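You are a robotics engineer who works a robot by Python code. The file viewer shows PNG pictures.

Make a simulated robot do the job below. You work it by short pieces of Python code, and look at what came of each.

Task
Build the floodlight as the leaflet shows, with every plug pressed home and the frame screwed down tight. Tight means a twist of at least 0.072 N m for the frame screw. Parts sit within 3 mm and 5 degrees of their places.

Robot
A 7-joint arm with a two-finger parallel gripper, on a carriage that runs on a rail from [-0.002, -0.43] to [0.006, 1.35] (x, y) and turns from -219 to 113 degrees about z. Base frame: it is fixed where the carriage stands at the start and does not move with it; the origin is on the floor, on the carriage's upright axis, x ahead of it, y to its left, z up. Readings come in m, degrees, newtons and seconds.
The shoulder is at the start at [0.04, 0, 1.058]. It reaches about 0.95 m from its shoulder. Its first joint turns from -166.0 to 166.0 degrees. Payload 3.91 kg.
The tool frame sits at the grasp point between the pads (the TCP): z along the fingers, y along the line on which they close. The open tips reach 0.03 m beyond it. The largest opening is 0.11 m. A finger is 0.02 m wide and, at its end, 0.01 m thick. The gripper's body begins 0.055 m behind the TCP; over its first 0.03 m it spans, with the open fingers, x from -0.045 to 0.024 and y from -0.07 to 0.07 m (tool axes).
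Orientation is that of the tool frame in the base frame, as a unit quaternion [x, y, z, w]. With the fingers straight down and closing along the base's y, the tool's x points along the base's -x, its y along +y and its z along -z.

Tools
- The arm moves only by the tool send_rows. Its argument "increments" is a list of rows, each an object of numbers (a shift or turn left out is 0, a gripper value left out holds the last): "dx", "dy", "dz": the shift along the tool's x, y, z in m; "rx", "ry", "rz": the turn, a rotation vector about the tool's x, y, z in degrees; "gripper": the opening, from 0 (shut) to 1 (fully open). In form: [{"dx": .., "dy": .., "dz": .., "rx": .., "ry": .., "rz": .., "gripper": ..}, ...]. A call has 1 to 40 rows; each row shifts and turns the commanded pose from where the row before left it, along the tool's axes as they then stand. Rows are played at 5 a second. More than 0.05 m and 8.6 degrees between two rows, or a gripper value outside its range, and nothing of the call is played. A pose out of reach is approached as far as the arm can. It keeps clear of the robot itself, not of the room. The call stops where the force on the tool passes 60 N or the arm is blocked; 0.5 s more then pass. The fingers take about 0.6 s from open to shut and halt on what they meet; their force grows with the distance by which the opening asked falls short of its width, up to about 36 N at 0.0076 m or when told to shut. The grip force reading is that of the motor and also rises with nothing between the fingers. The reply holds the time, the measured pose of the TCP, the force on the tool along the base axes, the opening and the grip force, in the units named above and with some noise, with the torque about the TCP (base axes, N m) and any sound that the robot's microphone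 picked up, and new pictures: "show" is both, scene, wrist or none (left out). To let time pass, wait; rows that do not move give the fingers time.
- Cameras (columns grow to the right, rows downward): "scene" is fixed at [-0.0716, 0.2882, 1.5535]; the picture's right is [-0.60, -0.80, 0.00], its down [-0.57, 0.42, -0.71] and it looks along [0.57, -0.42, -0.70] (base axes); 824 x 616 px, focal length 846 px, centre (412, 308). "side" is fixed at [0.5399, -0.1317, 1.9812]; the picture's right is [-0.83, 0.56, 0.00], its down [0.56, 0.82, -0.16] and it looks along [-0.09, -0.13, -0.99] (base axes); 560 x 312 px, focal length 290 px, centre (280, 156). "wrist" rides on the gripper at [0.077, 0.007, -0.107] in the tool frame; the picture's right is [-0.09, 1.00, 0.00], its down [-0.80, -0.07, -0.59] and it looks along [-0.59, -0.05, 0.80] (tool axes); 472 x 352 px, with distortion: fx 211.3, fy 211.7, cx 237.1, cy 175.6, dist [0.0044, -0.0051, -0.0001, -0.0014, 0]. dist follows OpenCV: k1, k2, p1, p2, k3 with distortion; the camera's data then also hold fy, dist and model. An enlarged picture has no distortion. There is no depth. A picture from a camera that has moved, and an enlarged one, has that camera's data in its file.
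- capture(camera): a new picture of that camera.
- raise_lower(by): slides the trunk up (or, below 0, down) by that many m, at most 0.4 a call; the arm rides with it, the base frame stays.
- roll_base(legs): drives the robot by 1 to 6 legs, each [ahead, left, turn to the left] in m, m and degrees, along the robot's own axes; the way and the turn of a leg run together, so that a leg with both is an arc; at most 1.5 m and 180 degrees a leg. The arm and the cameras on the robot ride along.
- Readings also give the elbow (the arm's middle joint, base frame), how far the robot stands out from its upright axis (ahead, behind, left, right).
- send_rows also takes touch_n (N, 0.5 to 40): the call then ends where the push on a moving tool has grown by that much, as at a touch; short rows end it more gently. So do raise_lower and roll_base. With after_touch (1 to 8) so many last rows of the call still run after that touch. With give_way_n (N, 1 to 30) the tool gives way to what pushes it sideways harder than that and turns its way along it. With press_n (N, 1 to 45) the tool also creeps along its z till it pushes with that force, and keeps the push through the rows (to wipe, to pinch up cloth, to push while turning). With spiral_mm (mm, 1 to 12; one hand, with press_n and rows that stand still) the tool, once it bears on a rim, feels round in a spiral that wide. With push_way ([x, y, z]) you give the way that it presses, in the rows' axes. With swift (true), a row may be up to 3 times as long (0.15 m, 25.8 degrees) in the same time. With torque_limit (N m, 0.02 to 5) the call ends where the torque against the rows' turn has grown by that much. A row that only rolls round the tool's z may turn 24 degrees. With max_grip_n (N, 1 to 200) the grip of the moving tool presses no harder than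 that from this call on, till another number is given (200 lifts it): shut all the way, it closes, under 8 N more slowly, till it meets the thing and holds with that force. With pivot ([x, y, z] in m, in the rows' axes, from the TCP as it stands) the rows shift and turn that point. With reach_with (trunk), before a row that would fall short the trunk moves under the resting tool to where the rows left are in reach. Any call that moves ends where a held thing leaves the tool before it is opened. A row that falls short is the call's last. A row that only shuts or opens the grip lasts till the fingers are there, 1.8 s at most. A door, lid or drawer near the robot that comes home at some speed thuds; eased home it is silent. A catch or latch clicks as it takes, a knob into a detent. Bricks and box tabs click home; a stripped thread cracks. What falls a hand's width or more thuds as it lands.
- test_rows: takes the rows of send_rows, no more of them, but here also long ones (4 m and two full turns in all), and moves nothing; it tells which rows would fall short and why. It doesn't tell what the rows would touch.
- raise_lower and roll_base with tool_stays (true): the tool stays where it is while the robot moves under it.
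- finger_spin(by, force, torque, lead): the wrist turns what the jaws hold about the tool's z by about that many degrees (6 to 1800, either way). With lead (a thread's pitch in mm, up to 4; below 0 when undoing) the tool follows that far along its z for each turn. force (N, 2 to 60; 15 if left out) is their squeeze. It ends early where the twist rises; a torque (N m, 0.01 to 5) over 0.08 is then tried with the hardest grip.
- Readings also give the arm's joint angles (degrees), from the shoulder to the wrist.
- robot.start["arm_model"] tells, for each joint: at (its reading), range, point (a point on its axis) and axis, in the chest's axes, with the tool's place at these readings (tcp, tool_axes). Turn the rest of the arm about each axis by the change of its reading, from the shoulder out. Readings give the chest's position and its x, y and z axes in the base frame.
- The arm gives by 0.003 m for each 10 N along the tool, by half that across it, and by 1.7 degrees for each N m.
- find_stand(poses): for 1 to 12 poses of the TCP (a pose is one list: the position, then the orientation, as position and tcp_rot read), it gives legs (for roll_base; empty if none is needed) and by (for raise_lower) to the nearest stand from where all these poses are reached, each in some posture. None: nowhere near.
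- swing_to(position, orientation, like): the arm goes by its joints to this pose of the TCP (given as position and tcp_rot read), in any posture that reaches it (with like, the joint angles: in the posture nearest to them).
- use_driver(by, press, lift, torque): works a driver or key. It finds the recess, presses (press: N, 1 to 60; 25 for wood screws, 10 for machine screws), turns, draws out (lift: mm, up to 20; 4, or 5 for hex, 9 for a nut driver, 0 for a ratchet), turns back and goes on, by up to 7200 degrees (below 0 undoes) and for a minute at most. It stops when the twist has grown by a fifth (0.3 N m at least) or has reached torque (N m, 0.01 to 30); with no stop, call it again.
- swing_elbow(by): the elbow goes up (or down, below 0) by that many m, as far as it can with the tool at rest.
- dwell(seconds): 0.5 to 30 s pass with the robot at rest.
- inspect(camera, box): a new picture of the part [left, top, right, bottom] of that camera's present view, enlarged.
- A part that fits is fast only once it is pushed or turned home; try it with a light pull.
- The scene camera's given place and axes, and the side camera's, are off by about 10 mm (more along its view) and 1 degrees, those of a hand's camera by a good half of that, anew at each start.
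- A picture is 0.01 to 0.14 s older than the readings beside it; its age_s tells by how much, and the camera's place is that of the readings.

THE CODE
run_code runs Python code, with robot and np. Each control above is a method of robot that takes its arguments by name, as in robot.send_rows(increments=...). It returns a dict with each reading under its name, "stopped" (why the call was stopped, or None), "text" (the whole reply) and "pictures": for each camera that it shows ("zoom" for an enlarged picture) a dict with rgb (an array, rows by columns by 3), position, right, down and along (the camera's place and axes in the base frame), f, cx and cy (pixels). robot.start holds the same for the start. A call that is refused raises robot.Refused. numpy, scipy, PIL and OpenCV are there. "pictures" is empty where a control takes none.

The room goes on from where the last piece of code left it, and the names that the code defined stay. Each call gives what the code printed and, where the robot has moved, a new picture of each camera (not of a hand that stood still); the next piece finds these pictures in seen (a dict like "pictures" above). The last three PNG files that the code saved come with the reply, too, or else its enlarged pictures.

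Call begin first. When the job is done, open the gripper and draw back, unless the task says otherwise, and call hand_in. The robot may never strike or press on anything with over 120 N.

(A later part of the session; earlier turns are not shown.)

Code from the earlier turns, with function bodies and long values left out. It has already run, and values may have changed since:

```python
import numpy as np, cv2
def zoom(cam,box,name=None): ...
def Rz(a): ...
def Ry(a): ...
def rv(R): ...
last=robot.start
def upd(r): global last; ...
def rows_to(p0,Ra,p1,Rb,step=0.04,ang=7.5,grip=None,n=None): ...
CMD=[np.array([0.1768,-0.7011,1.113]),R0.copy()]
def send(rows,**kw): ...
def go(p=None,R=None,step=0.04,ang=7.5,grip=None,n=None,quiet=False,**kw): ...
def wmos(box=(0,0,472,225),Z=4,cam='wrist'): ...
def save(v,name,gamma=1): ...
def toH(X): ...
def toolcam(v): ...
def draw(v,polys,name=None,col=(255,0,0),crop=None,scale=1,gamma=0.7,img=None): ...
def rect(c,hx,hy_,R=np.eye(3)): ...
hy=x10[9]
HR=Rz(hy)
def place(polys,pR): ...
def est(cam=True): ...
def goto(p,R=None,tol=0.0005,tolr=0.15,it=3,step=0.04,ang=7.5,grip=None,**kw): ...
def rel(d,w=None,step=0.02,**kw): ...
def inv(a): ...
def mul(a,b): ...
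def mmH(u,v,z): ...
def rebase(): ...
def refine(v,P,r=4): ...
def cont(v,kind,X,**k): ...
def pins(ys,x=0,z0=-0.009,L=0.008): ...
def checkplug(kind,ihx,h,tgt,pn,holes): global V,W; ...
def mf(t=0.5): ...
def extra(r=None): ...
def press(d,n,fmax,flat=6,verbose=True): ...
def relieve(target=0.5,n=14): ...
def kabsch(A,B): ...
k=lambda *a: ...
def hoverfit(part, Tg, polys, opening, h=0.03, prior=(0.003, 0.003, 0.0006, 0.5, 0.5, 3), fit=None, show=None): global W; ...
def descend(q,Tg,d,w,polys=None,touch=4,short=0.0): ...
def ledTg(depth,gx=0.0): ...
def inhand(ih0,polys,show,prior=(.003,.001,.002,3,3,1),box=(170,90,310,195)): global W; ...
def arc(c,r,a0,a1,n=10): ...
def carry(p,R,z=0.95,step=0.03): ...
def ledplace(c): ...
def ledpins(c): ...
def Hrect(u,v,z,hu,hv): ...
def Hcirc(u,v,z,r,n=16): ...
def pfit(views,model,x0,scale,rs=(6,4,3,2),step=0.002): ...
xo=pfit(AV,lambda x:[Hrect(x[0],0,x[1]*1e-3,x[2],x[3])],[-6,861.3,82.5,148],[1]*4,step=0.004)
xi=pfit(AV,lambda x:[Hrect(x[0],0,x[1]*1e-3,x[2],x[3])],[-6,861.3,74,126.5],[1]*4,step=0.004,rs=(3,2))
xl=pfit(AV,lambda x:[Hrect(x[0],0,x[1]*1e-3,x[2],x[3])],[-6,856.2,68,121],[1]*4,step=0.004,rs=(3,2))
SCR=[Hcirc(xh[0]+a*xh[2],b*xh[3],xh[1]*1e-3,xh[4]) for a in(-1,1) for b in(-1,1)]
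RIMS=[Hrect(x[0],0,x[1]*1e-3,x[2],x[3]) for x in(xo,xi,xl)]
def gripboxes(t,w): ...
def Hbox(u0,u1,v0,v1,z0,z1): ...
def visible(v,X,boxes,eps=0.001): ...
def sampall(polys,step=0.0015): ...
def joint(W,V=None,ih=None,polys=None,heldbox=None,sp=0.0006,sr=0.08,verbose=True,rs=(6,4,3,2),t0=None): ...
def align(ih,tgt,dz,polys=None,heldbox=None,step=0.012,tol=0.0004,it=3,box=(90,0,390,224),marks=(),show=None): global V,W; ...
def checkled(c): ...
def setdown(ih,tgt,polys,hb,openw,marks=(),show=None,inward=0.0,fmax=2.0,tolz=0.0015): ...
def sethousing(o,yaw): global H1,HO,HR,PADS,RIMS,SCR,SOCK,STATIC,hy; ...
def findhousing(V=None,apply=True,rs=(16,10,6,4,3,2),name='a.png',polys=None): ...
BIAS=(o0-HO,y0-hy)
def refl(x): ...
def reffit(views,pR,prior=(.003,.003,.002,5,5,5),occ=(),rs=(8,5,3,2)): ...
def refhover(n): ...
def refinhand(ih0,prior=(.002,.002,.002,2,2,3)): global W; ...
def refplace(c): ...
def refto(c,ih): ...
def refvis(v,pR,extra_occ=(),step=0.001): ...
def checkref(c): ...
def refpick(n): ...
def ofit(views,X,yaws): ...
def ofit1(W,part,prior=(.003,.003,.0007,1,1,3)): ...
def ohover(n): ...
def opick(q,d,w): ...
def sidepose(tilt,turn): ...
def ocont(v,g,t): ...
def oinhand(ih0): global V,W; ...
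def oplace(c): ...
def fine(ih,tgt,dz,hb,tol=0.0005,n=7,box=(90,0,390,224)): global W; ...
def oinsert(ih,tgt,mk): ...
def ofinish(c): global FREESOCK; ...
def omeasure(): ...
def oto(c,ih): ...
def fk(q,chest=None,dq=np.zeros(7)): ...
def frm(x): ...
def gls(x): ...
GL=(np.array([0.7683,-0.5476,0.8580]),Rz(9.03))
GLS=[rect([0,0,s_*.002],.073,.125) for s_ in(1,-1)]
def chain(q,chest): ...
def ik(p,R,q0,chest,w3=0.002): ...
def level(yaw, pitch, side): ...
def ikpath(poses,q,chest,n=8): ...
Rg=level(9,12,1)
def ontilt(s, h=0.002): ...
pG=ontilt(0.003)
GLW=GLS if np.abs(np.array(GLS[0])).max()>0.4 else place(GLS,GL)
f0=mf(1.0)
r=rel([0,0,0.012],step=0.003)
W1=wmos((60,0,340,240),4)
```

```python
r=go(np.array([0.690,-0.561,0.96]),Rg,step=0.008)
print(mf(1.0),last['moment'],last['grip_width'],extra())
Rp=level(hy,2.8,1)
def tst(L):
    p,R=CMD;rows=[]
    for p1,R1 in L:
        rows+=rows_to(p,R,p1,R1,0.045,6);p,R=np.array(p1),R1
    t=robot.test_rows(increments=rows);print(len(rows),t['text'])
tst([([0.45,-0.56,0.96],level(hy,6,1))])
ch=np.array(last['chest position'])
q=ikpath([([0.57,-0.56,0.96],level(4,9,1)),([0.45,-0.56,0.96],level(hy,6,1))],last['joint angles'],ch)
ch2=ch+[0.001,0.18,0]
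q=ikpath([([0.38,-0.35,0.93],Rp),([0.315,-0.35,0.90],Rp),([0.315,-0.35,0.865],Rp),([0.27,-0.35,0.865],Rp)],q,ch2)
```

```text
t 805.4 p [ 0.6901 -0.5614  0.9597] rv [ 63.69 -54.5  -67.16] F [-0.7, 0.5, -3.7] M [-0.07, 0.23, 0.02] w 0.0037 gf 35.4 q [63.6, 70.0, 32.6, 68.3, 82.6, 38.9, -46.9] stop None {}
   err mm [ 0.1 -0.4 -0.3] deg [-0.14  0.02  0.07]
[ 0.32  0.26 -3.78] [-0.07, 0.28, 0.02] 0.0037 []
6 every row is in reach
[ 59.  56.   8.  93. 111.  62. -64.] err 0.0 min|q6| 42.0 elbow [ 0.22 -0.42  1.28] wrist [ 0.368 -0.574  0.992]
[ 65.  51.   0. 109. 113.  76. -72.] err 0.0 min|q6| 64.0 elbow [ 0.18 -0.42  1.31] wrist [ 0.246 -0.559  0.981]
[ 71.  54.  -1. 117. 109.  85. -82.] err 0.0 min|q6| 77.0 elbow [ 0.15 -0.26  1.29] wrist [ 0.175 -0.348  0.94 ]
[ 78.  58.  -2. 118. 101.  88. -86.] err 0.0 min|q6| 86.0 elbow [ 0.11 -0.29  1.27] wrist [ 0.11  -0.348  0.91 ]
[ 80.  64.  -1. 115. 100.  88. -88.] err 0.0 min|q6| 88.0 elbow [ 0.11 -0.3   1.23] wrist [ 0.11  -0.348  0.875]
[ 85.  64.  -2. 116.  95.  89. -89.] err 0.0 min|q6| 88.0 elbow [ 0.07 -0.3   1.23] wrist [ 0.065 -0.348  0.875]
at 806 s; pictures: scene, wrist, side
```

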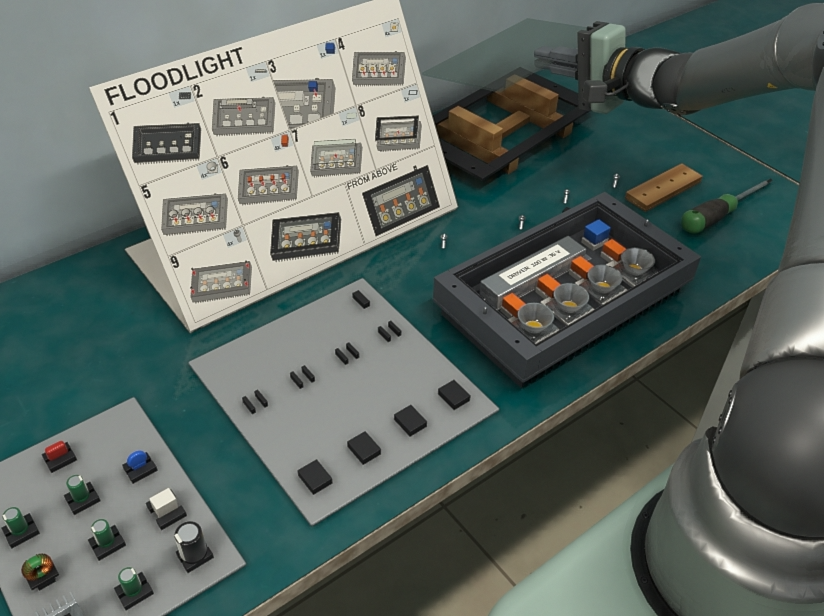

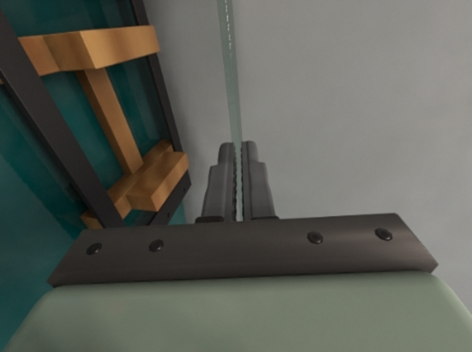

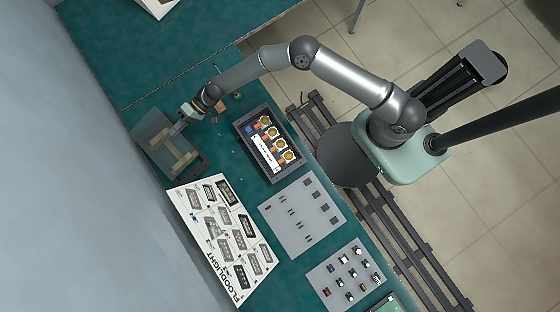

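```python
r=go(np.array([0.45,-0.56,0.965]),level(hy,6,1),step=0.015,ang=2)
print(extra(),last['grip_width'])
if not r['stopped']:
    r=upd(robot.roll_base(legs=[[0,0.18,0]]));print(r['text']);rebase()
print(mf(1.0),last['moment'])
```

```text
t 810.2 p [ 0.448  -0.5594  0.9635] rv [ 64.56 -64.7  -72.51] F [0.1, 0.5, -4.1] M [-0.01, 0.24, 0.0] w 0.0037 gf 36.3 q [93.1, 57.9, 35.1, 109.5, 99.0, 51.4, -78.8] stop None {}
   err mm [-2.   0.6 -1.5] deg [0.16 0.36 0.13]
[] 0.0037
time: 811.8
position: [0.4476, -0.3825, 0.9616]
tcp_rot: [0.528, 0.523, 0.472, 0.474]
ft_force: [0.7, -0.2, -3.6]
moment: [-0.01, 0.28, 0.03]
grip_width: 0.0037
finger_force: 35.5
joint angles: [93.2, 58.0, 35.1, 109.5, 99.1, 51.6, -79.1]
elbow: [0.0423, -0.2888, 1.2761]
trunk travel left (down, up): [-0.544, 0.046]
robot x, y, heading: [-0.0011, 0.0496, 0.6]
stands out: [0.476, 0.209, 1.513, 0.69]
chest position: [0.0007, 0.0473, 1.0998]
chest axes: [[1.0, 0.0077, -0.0001], [-0.0077, 1.0, 0.0], [0.0001, 0.0, 1.0]]
[-0.01 -0.11 -3.61] [-0.04, 0.25, 0.01]
at 813 s; pictures: scene, wrist, side
```

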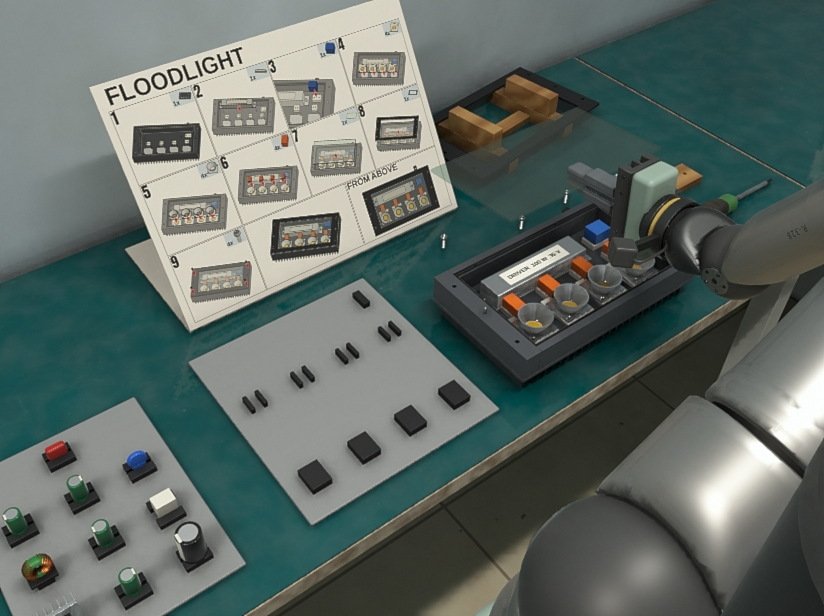

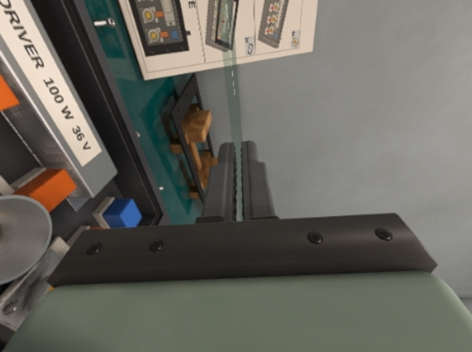

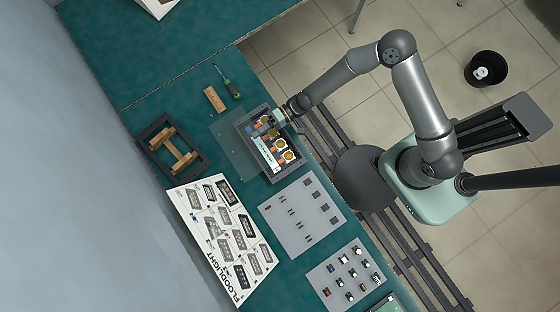

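```python
Rp=level(hy,2.8,1)
tst([([0.32,-0.35,0.955],Rp),([0.315,-0.35,0.865],Rp),([0.265,-0.35,0.865],Rp)])
r=go(np.array([0.325,-0.349,0.96]),Rp,step=0.012,ang=2)
r=go(np.array([0.320,-0.349,0.92]),Rp,step=0.008,ang=2,touch_n=5)
print(mf(1.0),last['moment'],last['elbow'])
Rgh=np.array([[0,1,0],[0,0,1],[1,0,0.]])  # columns: glass x,y,z in tool axes
print(np.linalg.det(Rgh))
ihG=(np.array([0,0,0.070]),Rgh)
GLp=[rect([0,0,z],0.073,0.1248) for z in(0.002,-0.002)]
V=wmos((420,140,740,400),4,'scene')
t=est();g=mul(t,ihG);print(g)
draw(V,place(GLp,g),'a.png',scale=1)
save(V,'b.png',0.7)
```

```text
8 every row is in reach
t 816.5 p [ 0.3251 -0.3491  0.9601] rv [ 66.92 -67.33 -71.2 ] F [0.3, 0.6, -3.5] M [0.01, 0.23, 0.01] w 0.0037 gf 36.6 q [105.8, 54.7, 30.3, 122.1, 90.5, 62.4, -83.5] stop None {}
   err mm [ 0.1 -0.1  0.1] deg [ 0.16  0.24 -0.1 ]
t 818.6 p [ 0.3203 -0.349   0.9189] rv [ 66.92 -67.33 -71.2 ] F [0.3, 0.5, -3.6] M [0.04, 0.28, 0.0] w 0.0037 gf 36.1 q [104.8, 60.6, 27.8, 119.6, 89.2, 63.0, -86.9] stop None {}
   err mm [ 0.3  0.  -1.1] deg [ 0.16  0.24 -0.1 ]
[-0.28 -0.16 -3.56] [-0.01, 0.26, -0.04] [-0.0309, -0.2906, 1.2565]
1.0
(array([ 0.3909, -0.3497,  0.9148]), array([[ 0.9985,  0.0088,  0.0533],
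       [-0.0086,  1.    , -0.0031],
       [-0.0534,  0.0026,  0.9986]]))
at 820 s; pictures: scene, wrist, side, a.png, b.png
```

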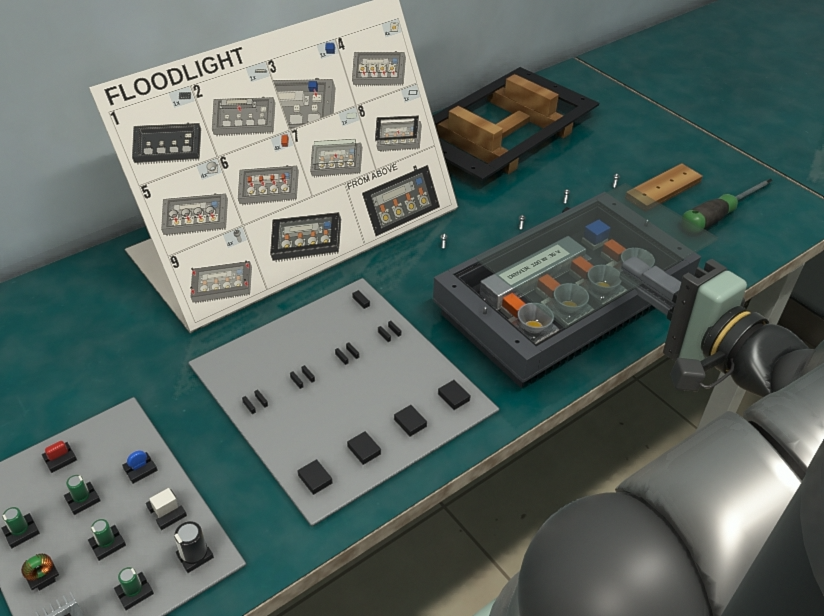

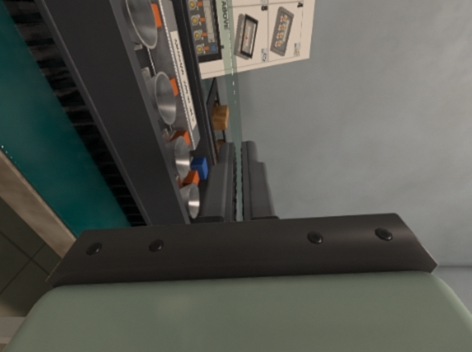

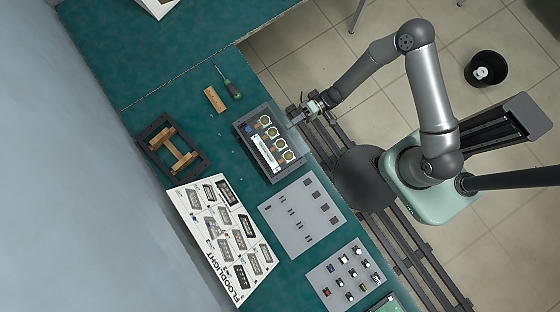

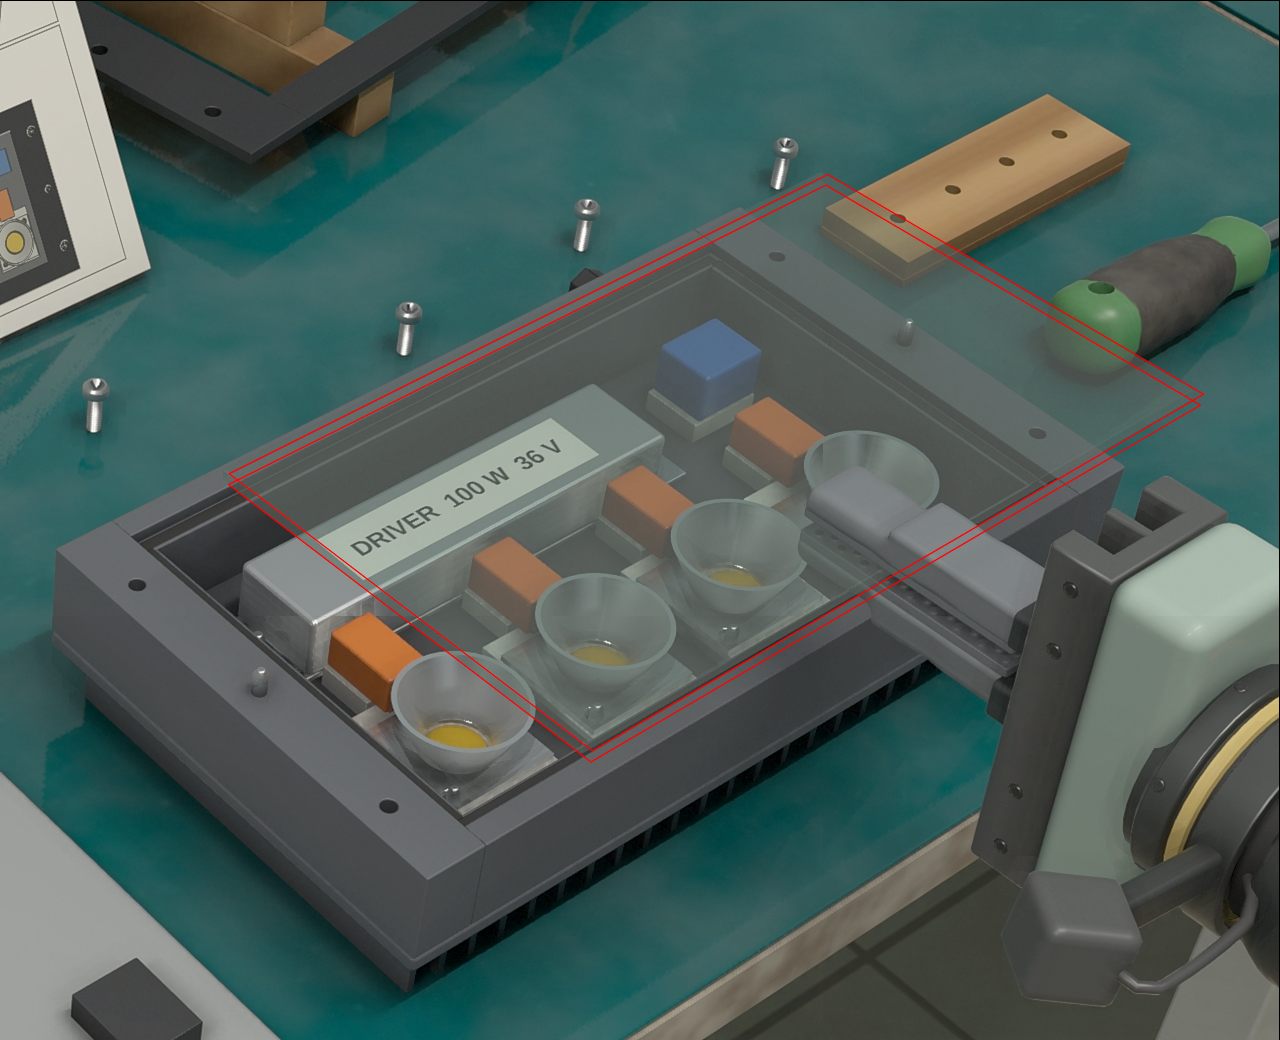

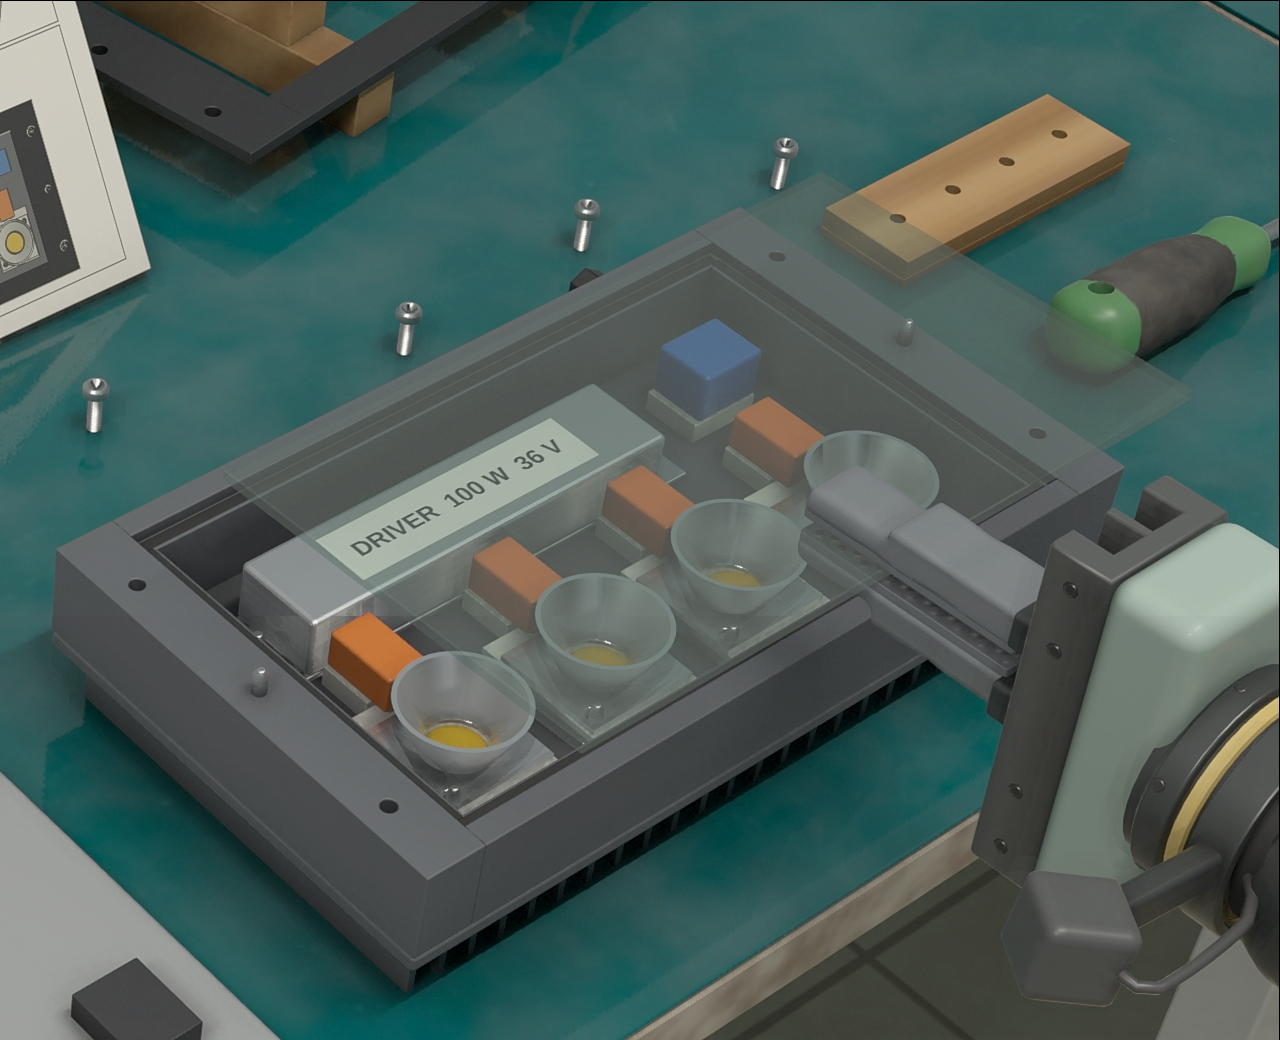

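```python
def glsil(hx=0.073,hl=0.1248,t=0.002):
    return [np.array([[hx,hl,t],[hx,-hl,t]]),np.array([[hx,-hl,t],[-hx,-hl,t]]),np.array([[-hx,-hl,-t],[-hx,-0.035,-t]]),np.array([[-hx,0.02,-t],[-hx,hl,-t]]),np.array([[-hx,hl,-t],[hx,hl,-t]])]
def glmodel(x):
    # x: du,dv,yaw, hx, hl  (mm/deg)
    return place(glsil(x[3]*1e-3,x[4]*1e-3),(g[0]+g[1]@[x[0]*1e-3,x[1]*1e-3,0],g[1]@Rz(x[2])))
xx=pfit([V],glmodel,np.array([2.,0.5,0,73,124.8]),[1,1,.1,1,1],rs=(8,6,4,3,2))
draw(V,glmodel(xx),'a.png',crop=(180,140,1240,800),scale=1.2)
Wg=wmos((177,0,295,180),6)
g2=(g[0]+g[1]@[xx[0]*1e-3,xx[1]*1e-3,0],g[1]@Rz(xx[2]))
ihG=mul(inv(t),g2);print(ihG)
draw(toolcam(Wg),place(GLp,ihG),'b.png')
```

```text
[  3.61   0.16   0.11  73.78 124.48] med 0.11
(array([ 0.0002, -0.    ,  0.0736]), array([[ 0.0019,  1.    ,  0.    ],
       [ 0.    ,  0.    ,  1.    ],
       [ 1.    , -0.0019,  0.    ]]))
at 820 s; pictures: a.png, b.png
```

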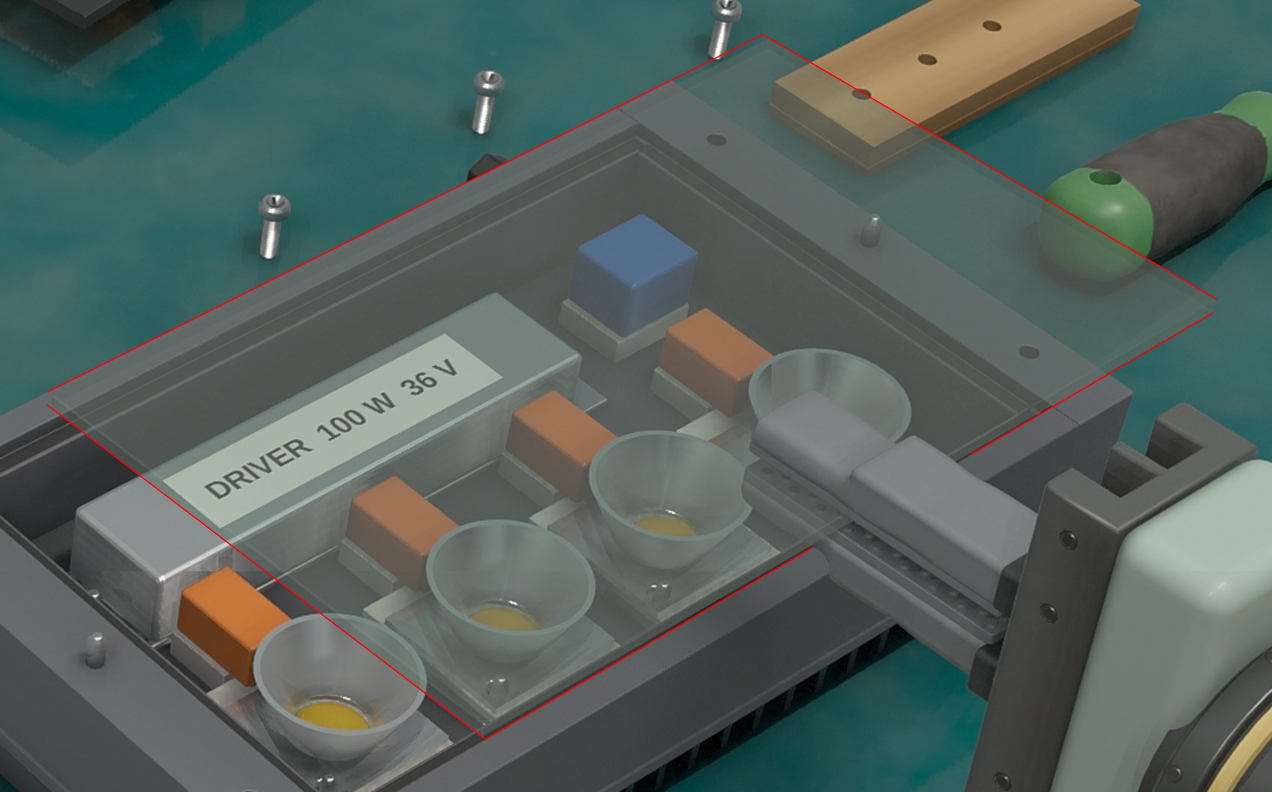

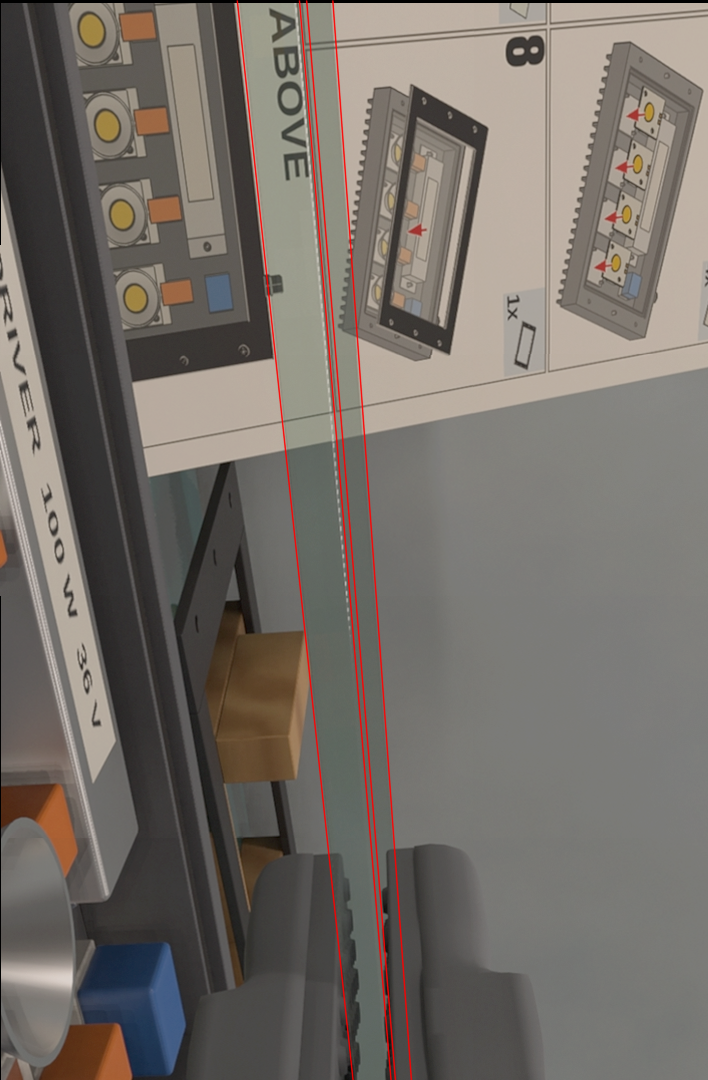

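```python
SCF=wmos((425,55,615,198),6,'scene')   # frame, now uncovered
RgT=HR@Ry(2.81)
cpt=mmH(-80,0,0.8618)
def gtarget(uc):  # uc: u of the glass's centre (mm)
    return (cpt+RgT@[(uc+80)*1e-3,0,0.002],RgT)
gT=gtarget(-49.5)
tT=mul(gT,inv(ihG));print(tT[0],toH(tT[0]+0.03*tT[1][:,2]))
r=go(tT[0]+[0,0,0.035],tT[1],step=0.008)
r=go(tT[0]+[0,0,0.014],tT[1],step=0.006,touch_n=3)
r=goto(tT[0]+[0,0,0.012],tT[1])
def measglass(g0,name='a.png',free=False):
    V=wmos((425,180,725,395),4,'scene')
    def m(x): return place(glsil(x[3]*1e-3,x[4]*1e-3) if free else glsil(GHX,GHL),(g0[0]+g0[1]@[x[0]*1e-3,x[1]*1e-3,0],g0[1]@Rz(x[2])))
    x=pfit([V],m,np.array([0,0,0,73.3,124.6]) if free else np.zeros(3),[1,1,.1,1,1] if free else [1,1,.1],rs=(6,4,3,2))
    draw(V,m(x),name)
    g1=(g0[0]+g0[1]@[x[0]*1e-3,x[1]*1e-3,0],g0[1]@Rz(x[2]))
    print('glass in H',(toH(g1[0])*1e3).round(2),'rot',rv(HR.T@g1[1]).round(2))
    return g1,V
t=est();g=mul(t,ihG)
g1,V=measglass(g,free=True)
o=findhousing(V,name='b.png',polys=RIMS[:1]+SCR+SCR);print(BIAS)
```

```text
[ 0.3113 -0.3484  0.8659] [-0.093  -0.0001  0.8644]
t 820.6 p [ 0.3104 -0.3491  0.8986] rv [ 66.92 -67.33 -71.2 ] F [-0.4, 0.9, -3.8] M [0.01, 0.23, 0.02] w 0.0037 gf 35.6 q [105.1, 63.1, 26.2, 118.5, 87.7, 63.8, -88.1] stop None {}
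   err mm [-0.9 -0.7 -2.3] deg [0.17 0.23 0.01]
t 821.7 p [ 0.3116 -0.3479  0.8794] rv [ 66.92 -67.33 -71.2 ] F [0.8, 0.0, -3.6] M [0.03, 0.27, 0.01] w 0.0037 gf 36.0 q [105.1, 66.3, 26.0, 116.9, 87.0, 63.3, -89.4] stop None {}
   err mm [ 0.3  0.5 -0.5] deg [0.17 0.23 0.01]
t 825.8 p [ 0.3114 -0.3486  0.8787] rv [ 66.92 -67.61 -70.92] F [0.2, -0.1, -3.8] M [-0.02, 0.26, 0.01] w 0.0037 gf 35.8 q [105.0, 66.5, 25.9, 116.6, 86.9, 63.5, -89.5] stop None {}
   its 3 err mm [0.7 0.2 1. ] deg [-0.01  0.05  0.05] cmd off [-0.3 -1.2  1.1]
[  0.27  -0.42  -0.16  73.52 124.46] med 0.08
glass in H [-48.77  -0.26 875.02] rot [-0.    2.85 -0.13]
efit n [(565, 586)] med px 0.19 shift [ 0.08 -0.04 -0.  ] [ 0.   -0.   -0.06]
housing moved mm [ 0.08 -0.04 -0.  ] deg -0.056
(array([-0., -0., -0.]), np.float64(-0.06173208953730383))
at 826 s; pictures: scene, wrist, side, a.png, b.png
```

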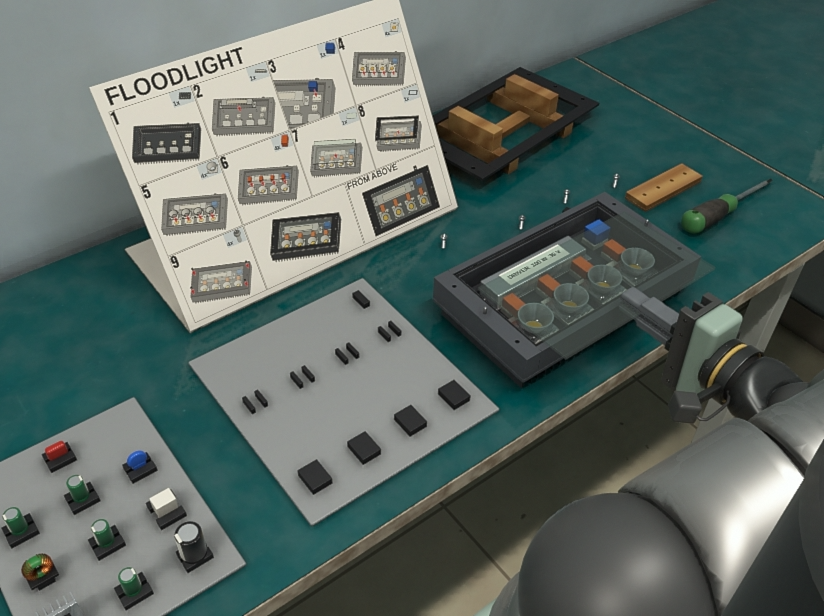

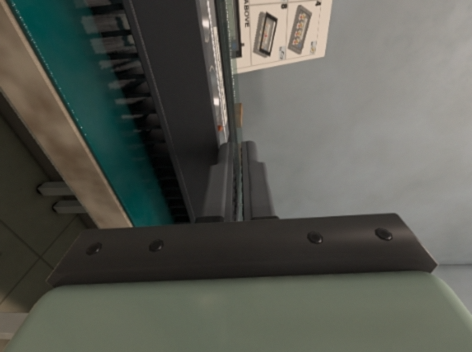

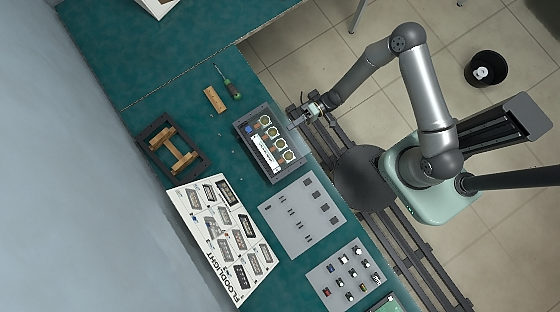

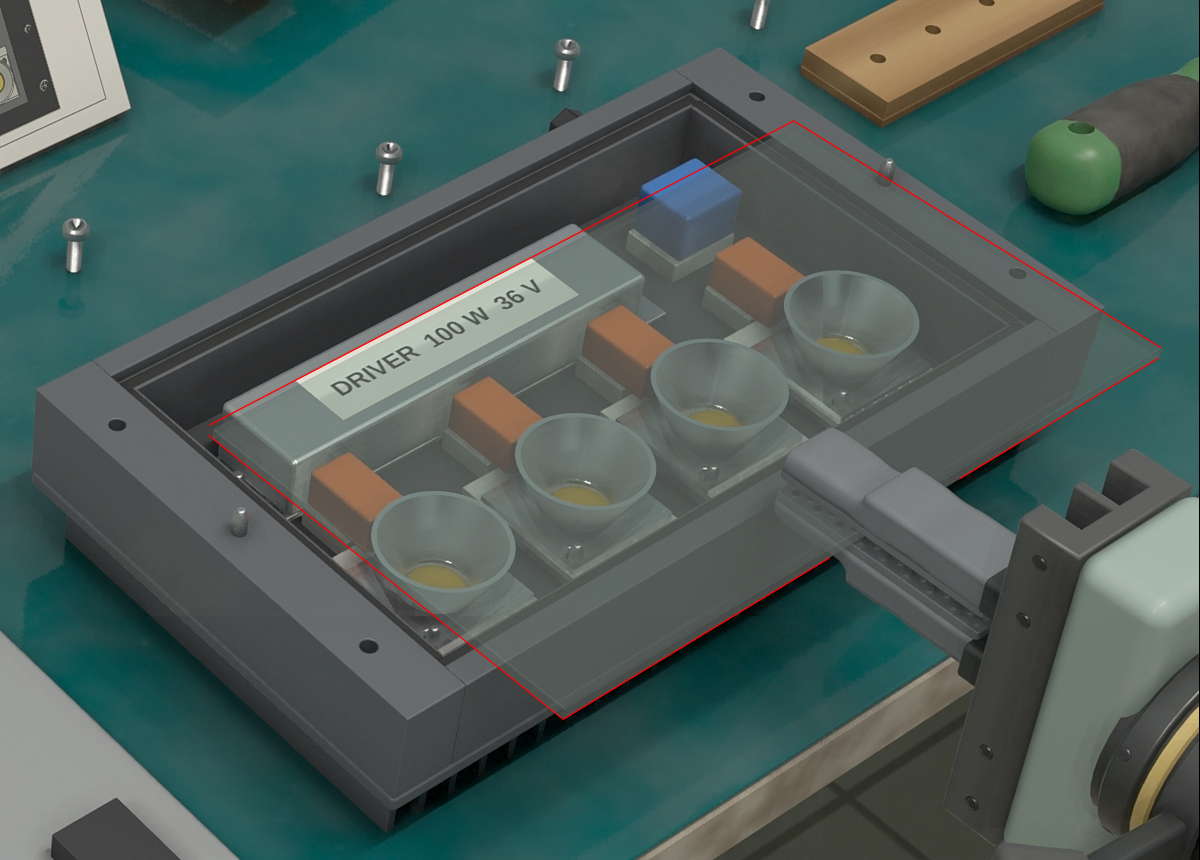

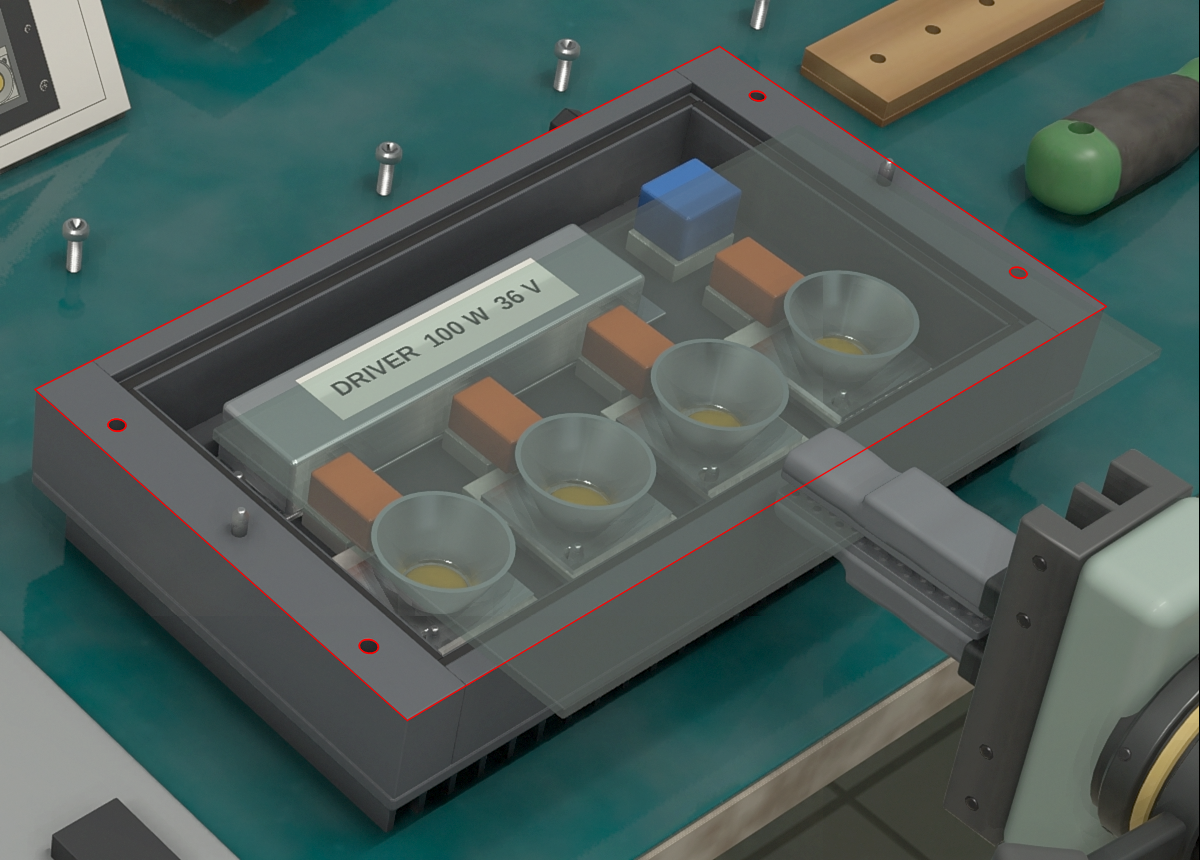

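```python
GHX,GHL=0.0735,0.1245
print(xi,xo,xl)
r=rel([-0.0005,0.0003,-0.007],step=0.003)
print(mf(1.0),last['moment'])
t=est();g=mul(t,ihG);g1,V=measglass(g)
```

```text
[ -6.0688 861.8122  73.9747 125.9421] [ -5.9845 861.6782  82.832  147.9436] [ -5.707  856.7124  68.224  120.6204]
t 826.9 p [ 0.3098 -0.3489  0.8704] rv [ 66.92 -67.61 -70.92] F [-0.1, 0.5, -3.5] M [0.0, 0.28, -0.02] w 0.0037 gf 36.4 q [104.9, 67.5, 25.5, 116.0, 86.6, 63.6, -90.0] stop None {}
   err mm [-0.7  0.3 -1.6] deg [-0.   -0.03  0.11]
[ 0.01  0.32 -3.42] [0.04, 0.24, -0.02]
[-0.29  0.25  0.37] med 0.61
glass in H [-50.36   0.62 867.33] rot [-0.07  2.89  0.4 ]
at 828 s; pictures: scene, wrist, side, a.png
```

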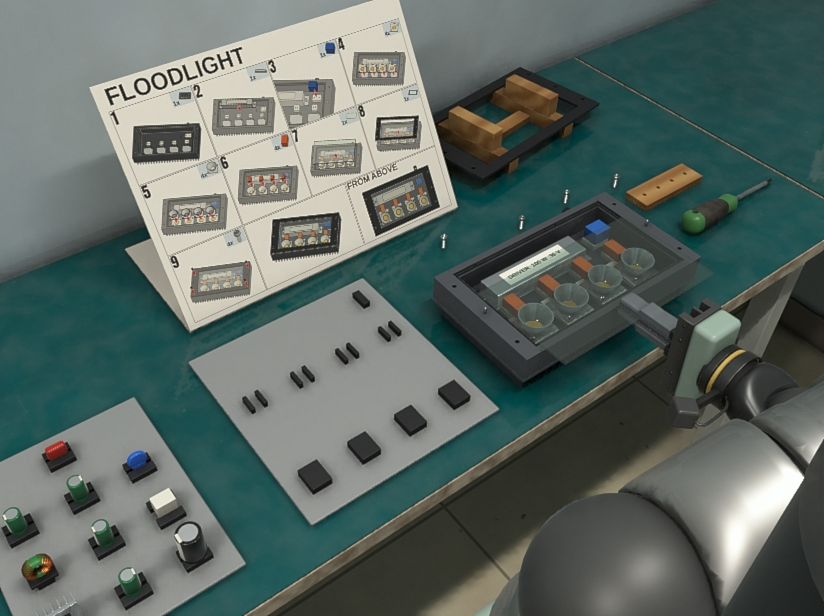

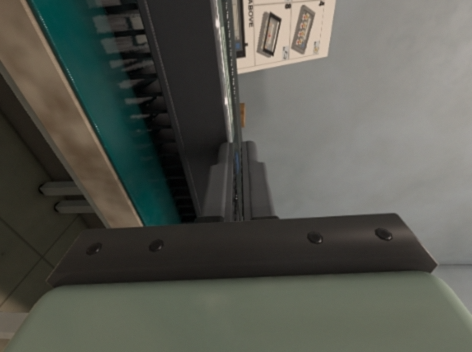

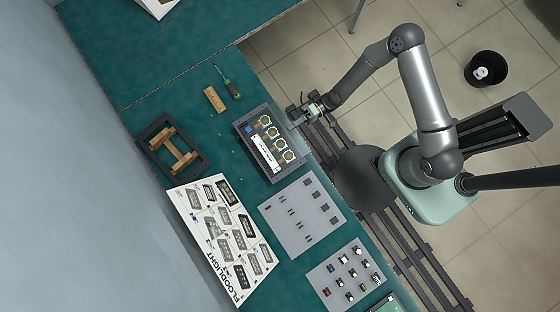

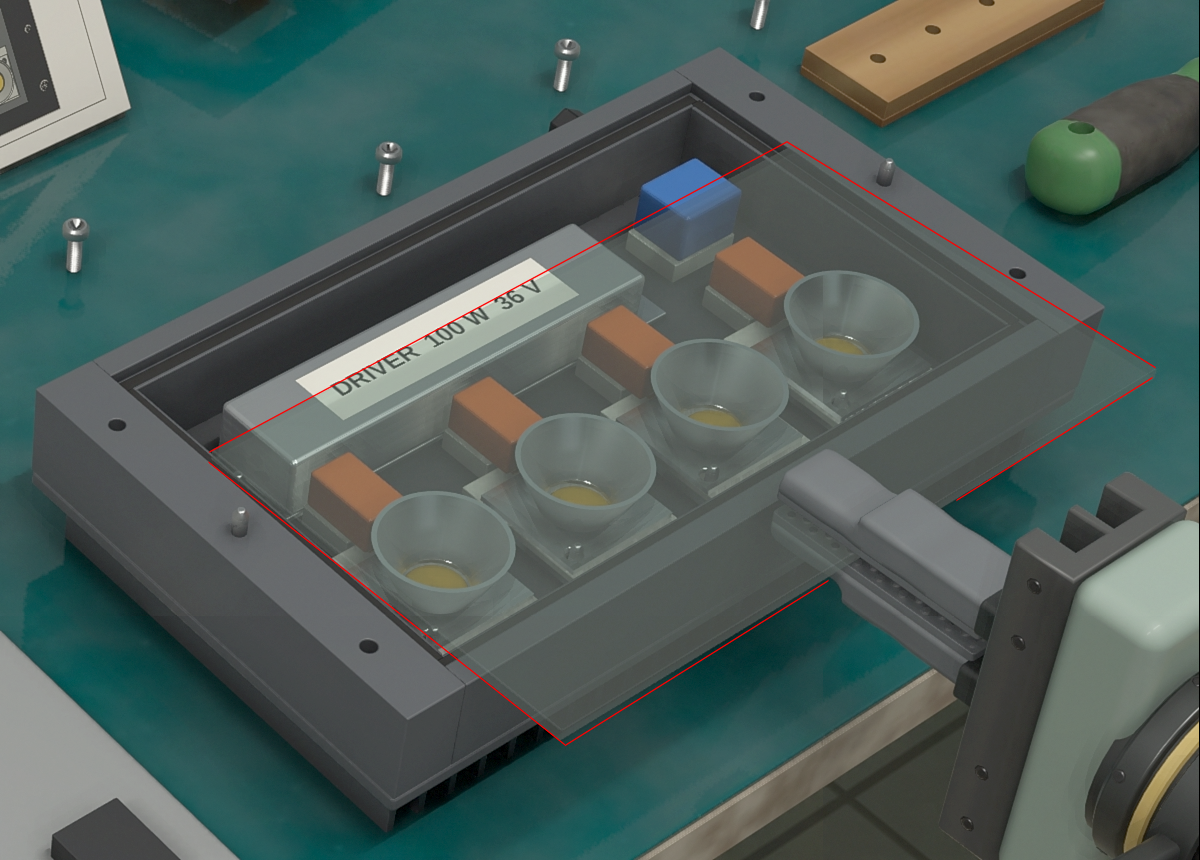

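```python
for i in range(9):
    r=rel([0,0,-0.001],quiet=True);f=mf(1.0);t=est(False)
    print(i,(toH(t[0])*1e3).round(1),f.round(2),last['moment'],extra())
    if f[2]>-1.6 or np.linalg.norm(f[:2])>2: break
t=est();g=mul(t,ihG);print((toH(g[0])*1e3).round(2),rv(HR.T@g[1]).round(2))
V=wmos((425,180,725,395),4,'scene');save(V,'a.png',0.7)
Wg=wmos((150,0,310,200),5);save(Wg,'b.png',0.6)
```

```text
0 [-123.2   -0.4  870.6] [-0.28  0.13 -3.81] [0.03, 0.29, -0.03] []
1 [-123.3    0.3  869.8] [ 0.32  0.23 -3.58] [0.04, 0.27, -0.02] []
2 [-123.2   -0.1  869.2] [-0.26 -0.1  -3.35] [0.02, 0.25, 0.0] []
3 [-123.5   -0.6  867.3] [-0.15 -0.03 -3.22] [0.04, 0.23, 0.01] []
4 [-123.5   -0.2  867.5] [ 0.02  0.09 -2.48] [0.05, 0.09, 0.0] []
5 [-124.5    0.1  865.7] [-0.14 -0.14 -0.64] [0.02, -0.1, -0.02] []
[-50.93   0.01 862.82] [0.02 2.28 0.1 ]
at 837 s; pictures: scene, wrist, side, a.png, b.png
```

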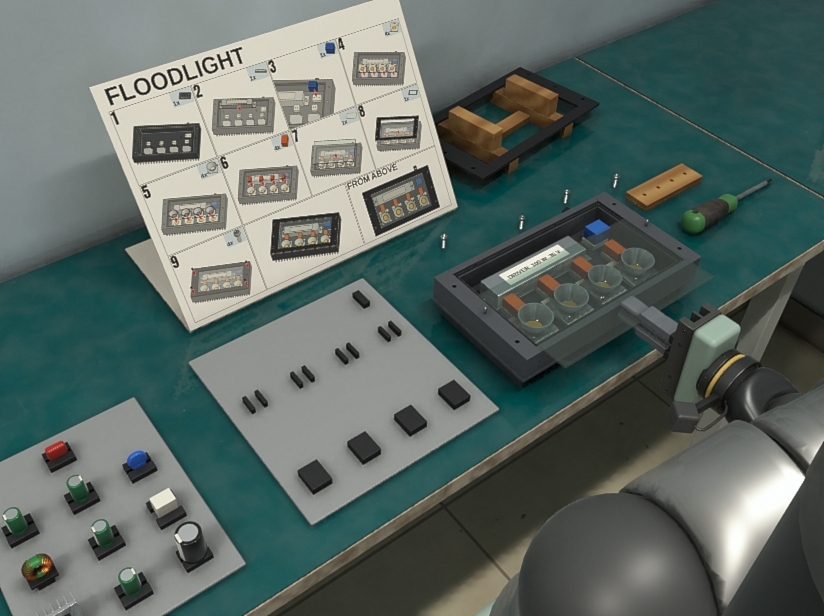

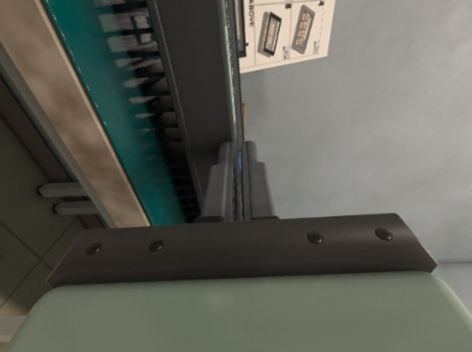

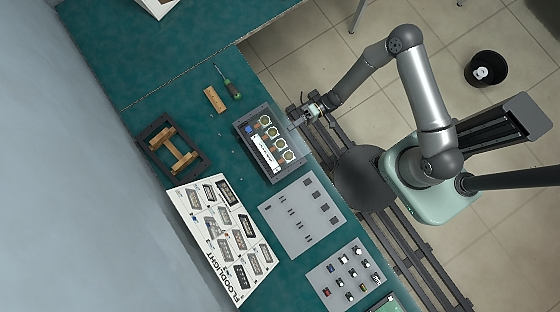

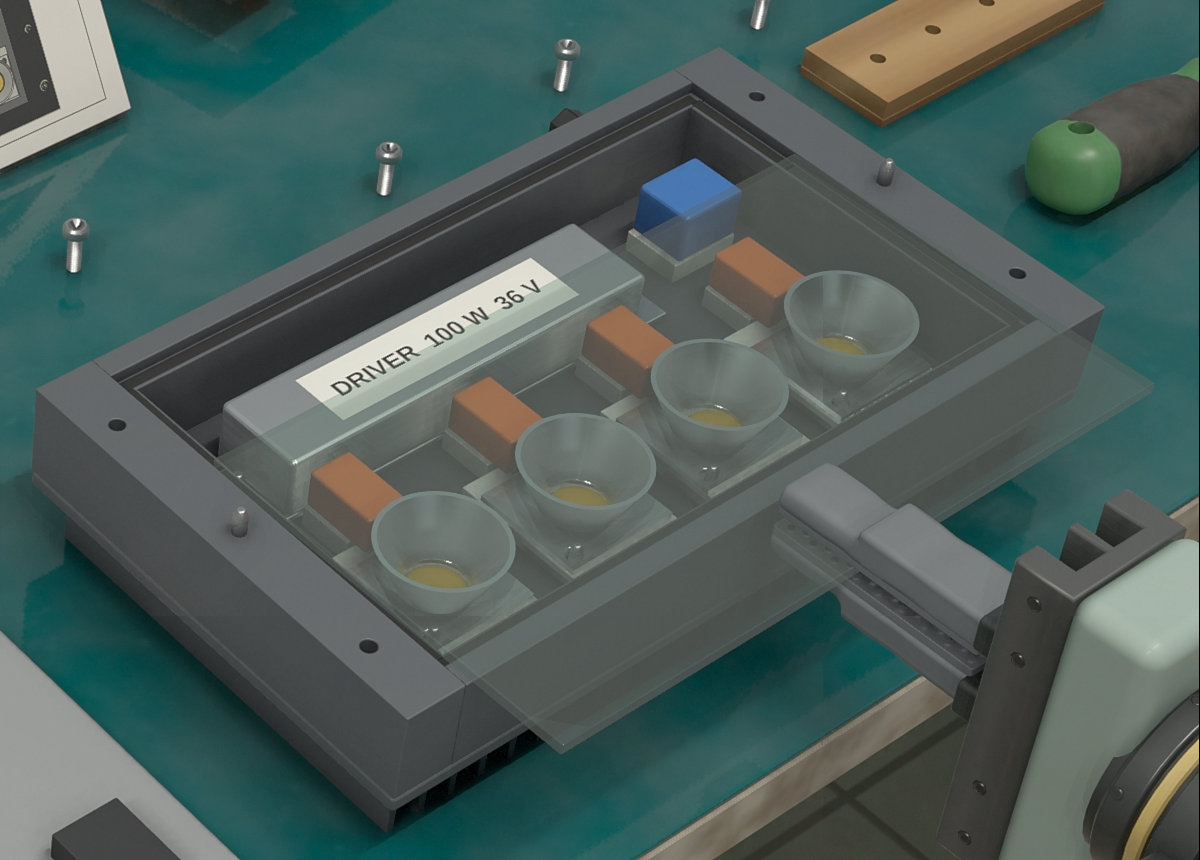

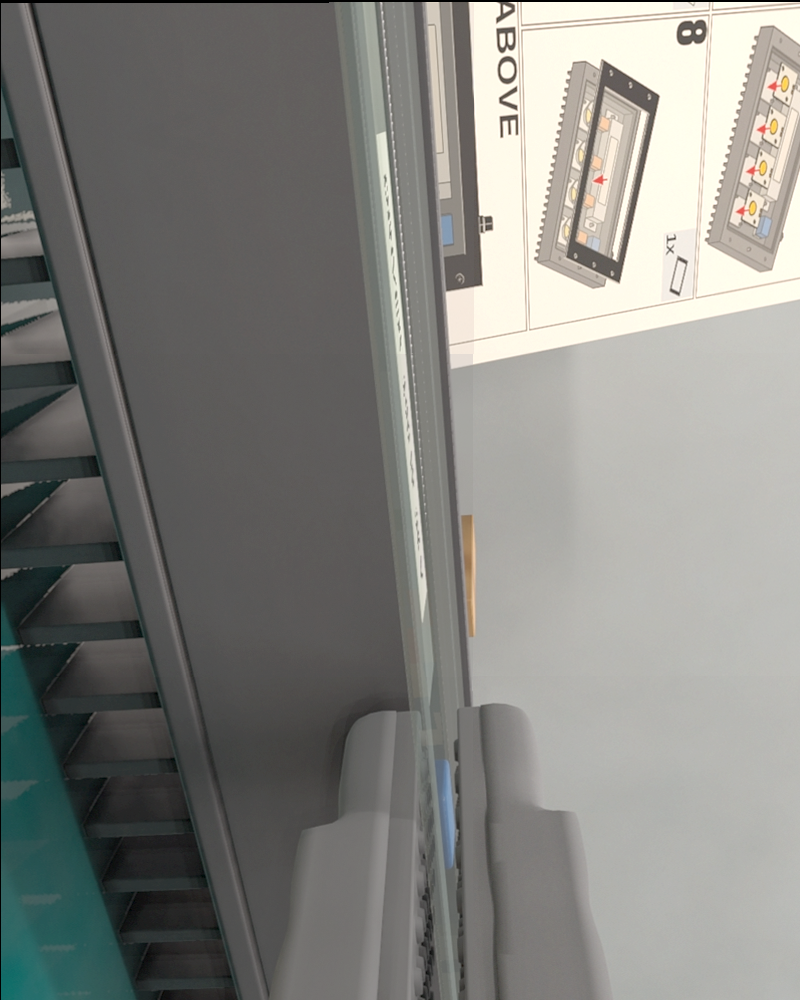

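```python
for w in [0.008,0.014,0.03]:
    r=send([dict(gripper=w/0.11)]);print(w,r['grip_width'],r['finger_force'],r['ft_force'],r['moment'],extra(),r['stopped'])
print(mf(1.0),last['moment'])
r=go(CMD[0]-0.045*CMD[1][:,2],step=0.008)
print(extra())
g1,V=measglass(gtarget(-51),name='a.png')
save(V,'b.png',0.7)
```

```text
0.008 0.0076 0.1 [0.3, -0.9, 0.0] [0.03, 0.01, 0.0] [] None
0.014 0.0134 0.0 [0.3, 0.3, -0.1] [0.01, 0.05, 0.0] [] None
0.03 0.0296 0.0 [-0.6, -0.1, -0.5] [-0.01, -0.02, 0.01] [] None
[-0.24  0.13  0.11] [0.02, 0.0, -0.01]
t 841.2 p [ 0.2645 -0.3483  0.8691] rv [ 66.9  -67.72 -70.9 ] F [-0.6, -1.1, -0.2] M [-0.02, 0.0, 0.0] w 0.0296 gf 0.3 q [108.3, 66.5, 22.0, 116.6, 81.7, 67.0, -88.7] stop None {}
   err mm [-1.   0.4  0.9] deg [-0.06 -0.08  0.06]
[]
[ 0.33 -0.5  -0.14] med 0.68
glass in H [-50.61  -0.5  862.36] rot [-0.    2.81 -0.14]
at 841 s; pictures: scene, wrist, side, a.png, b.png
```

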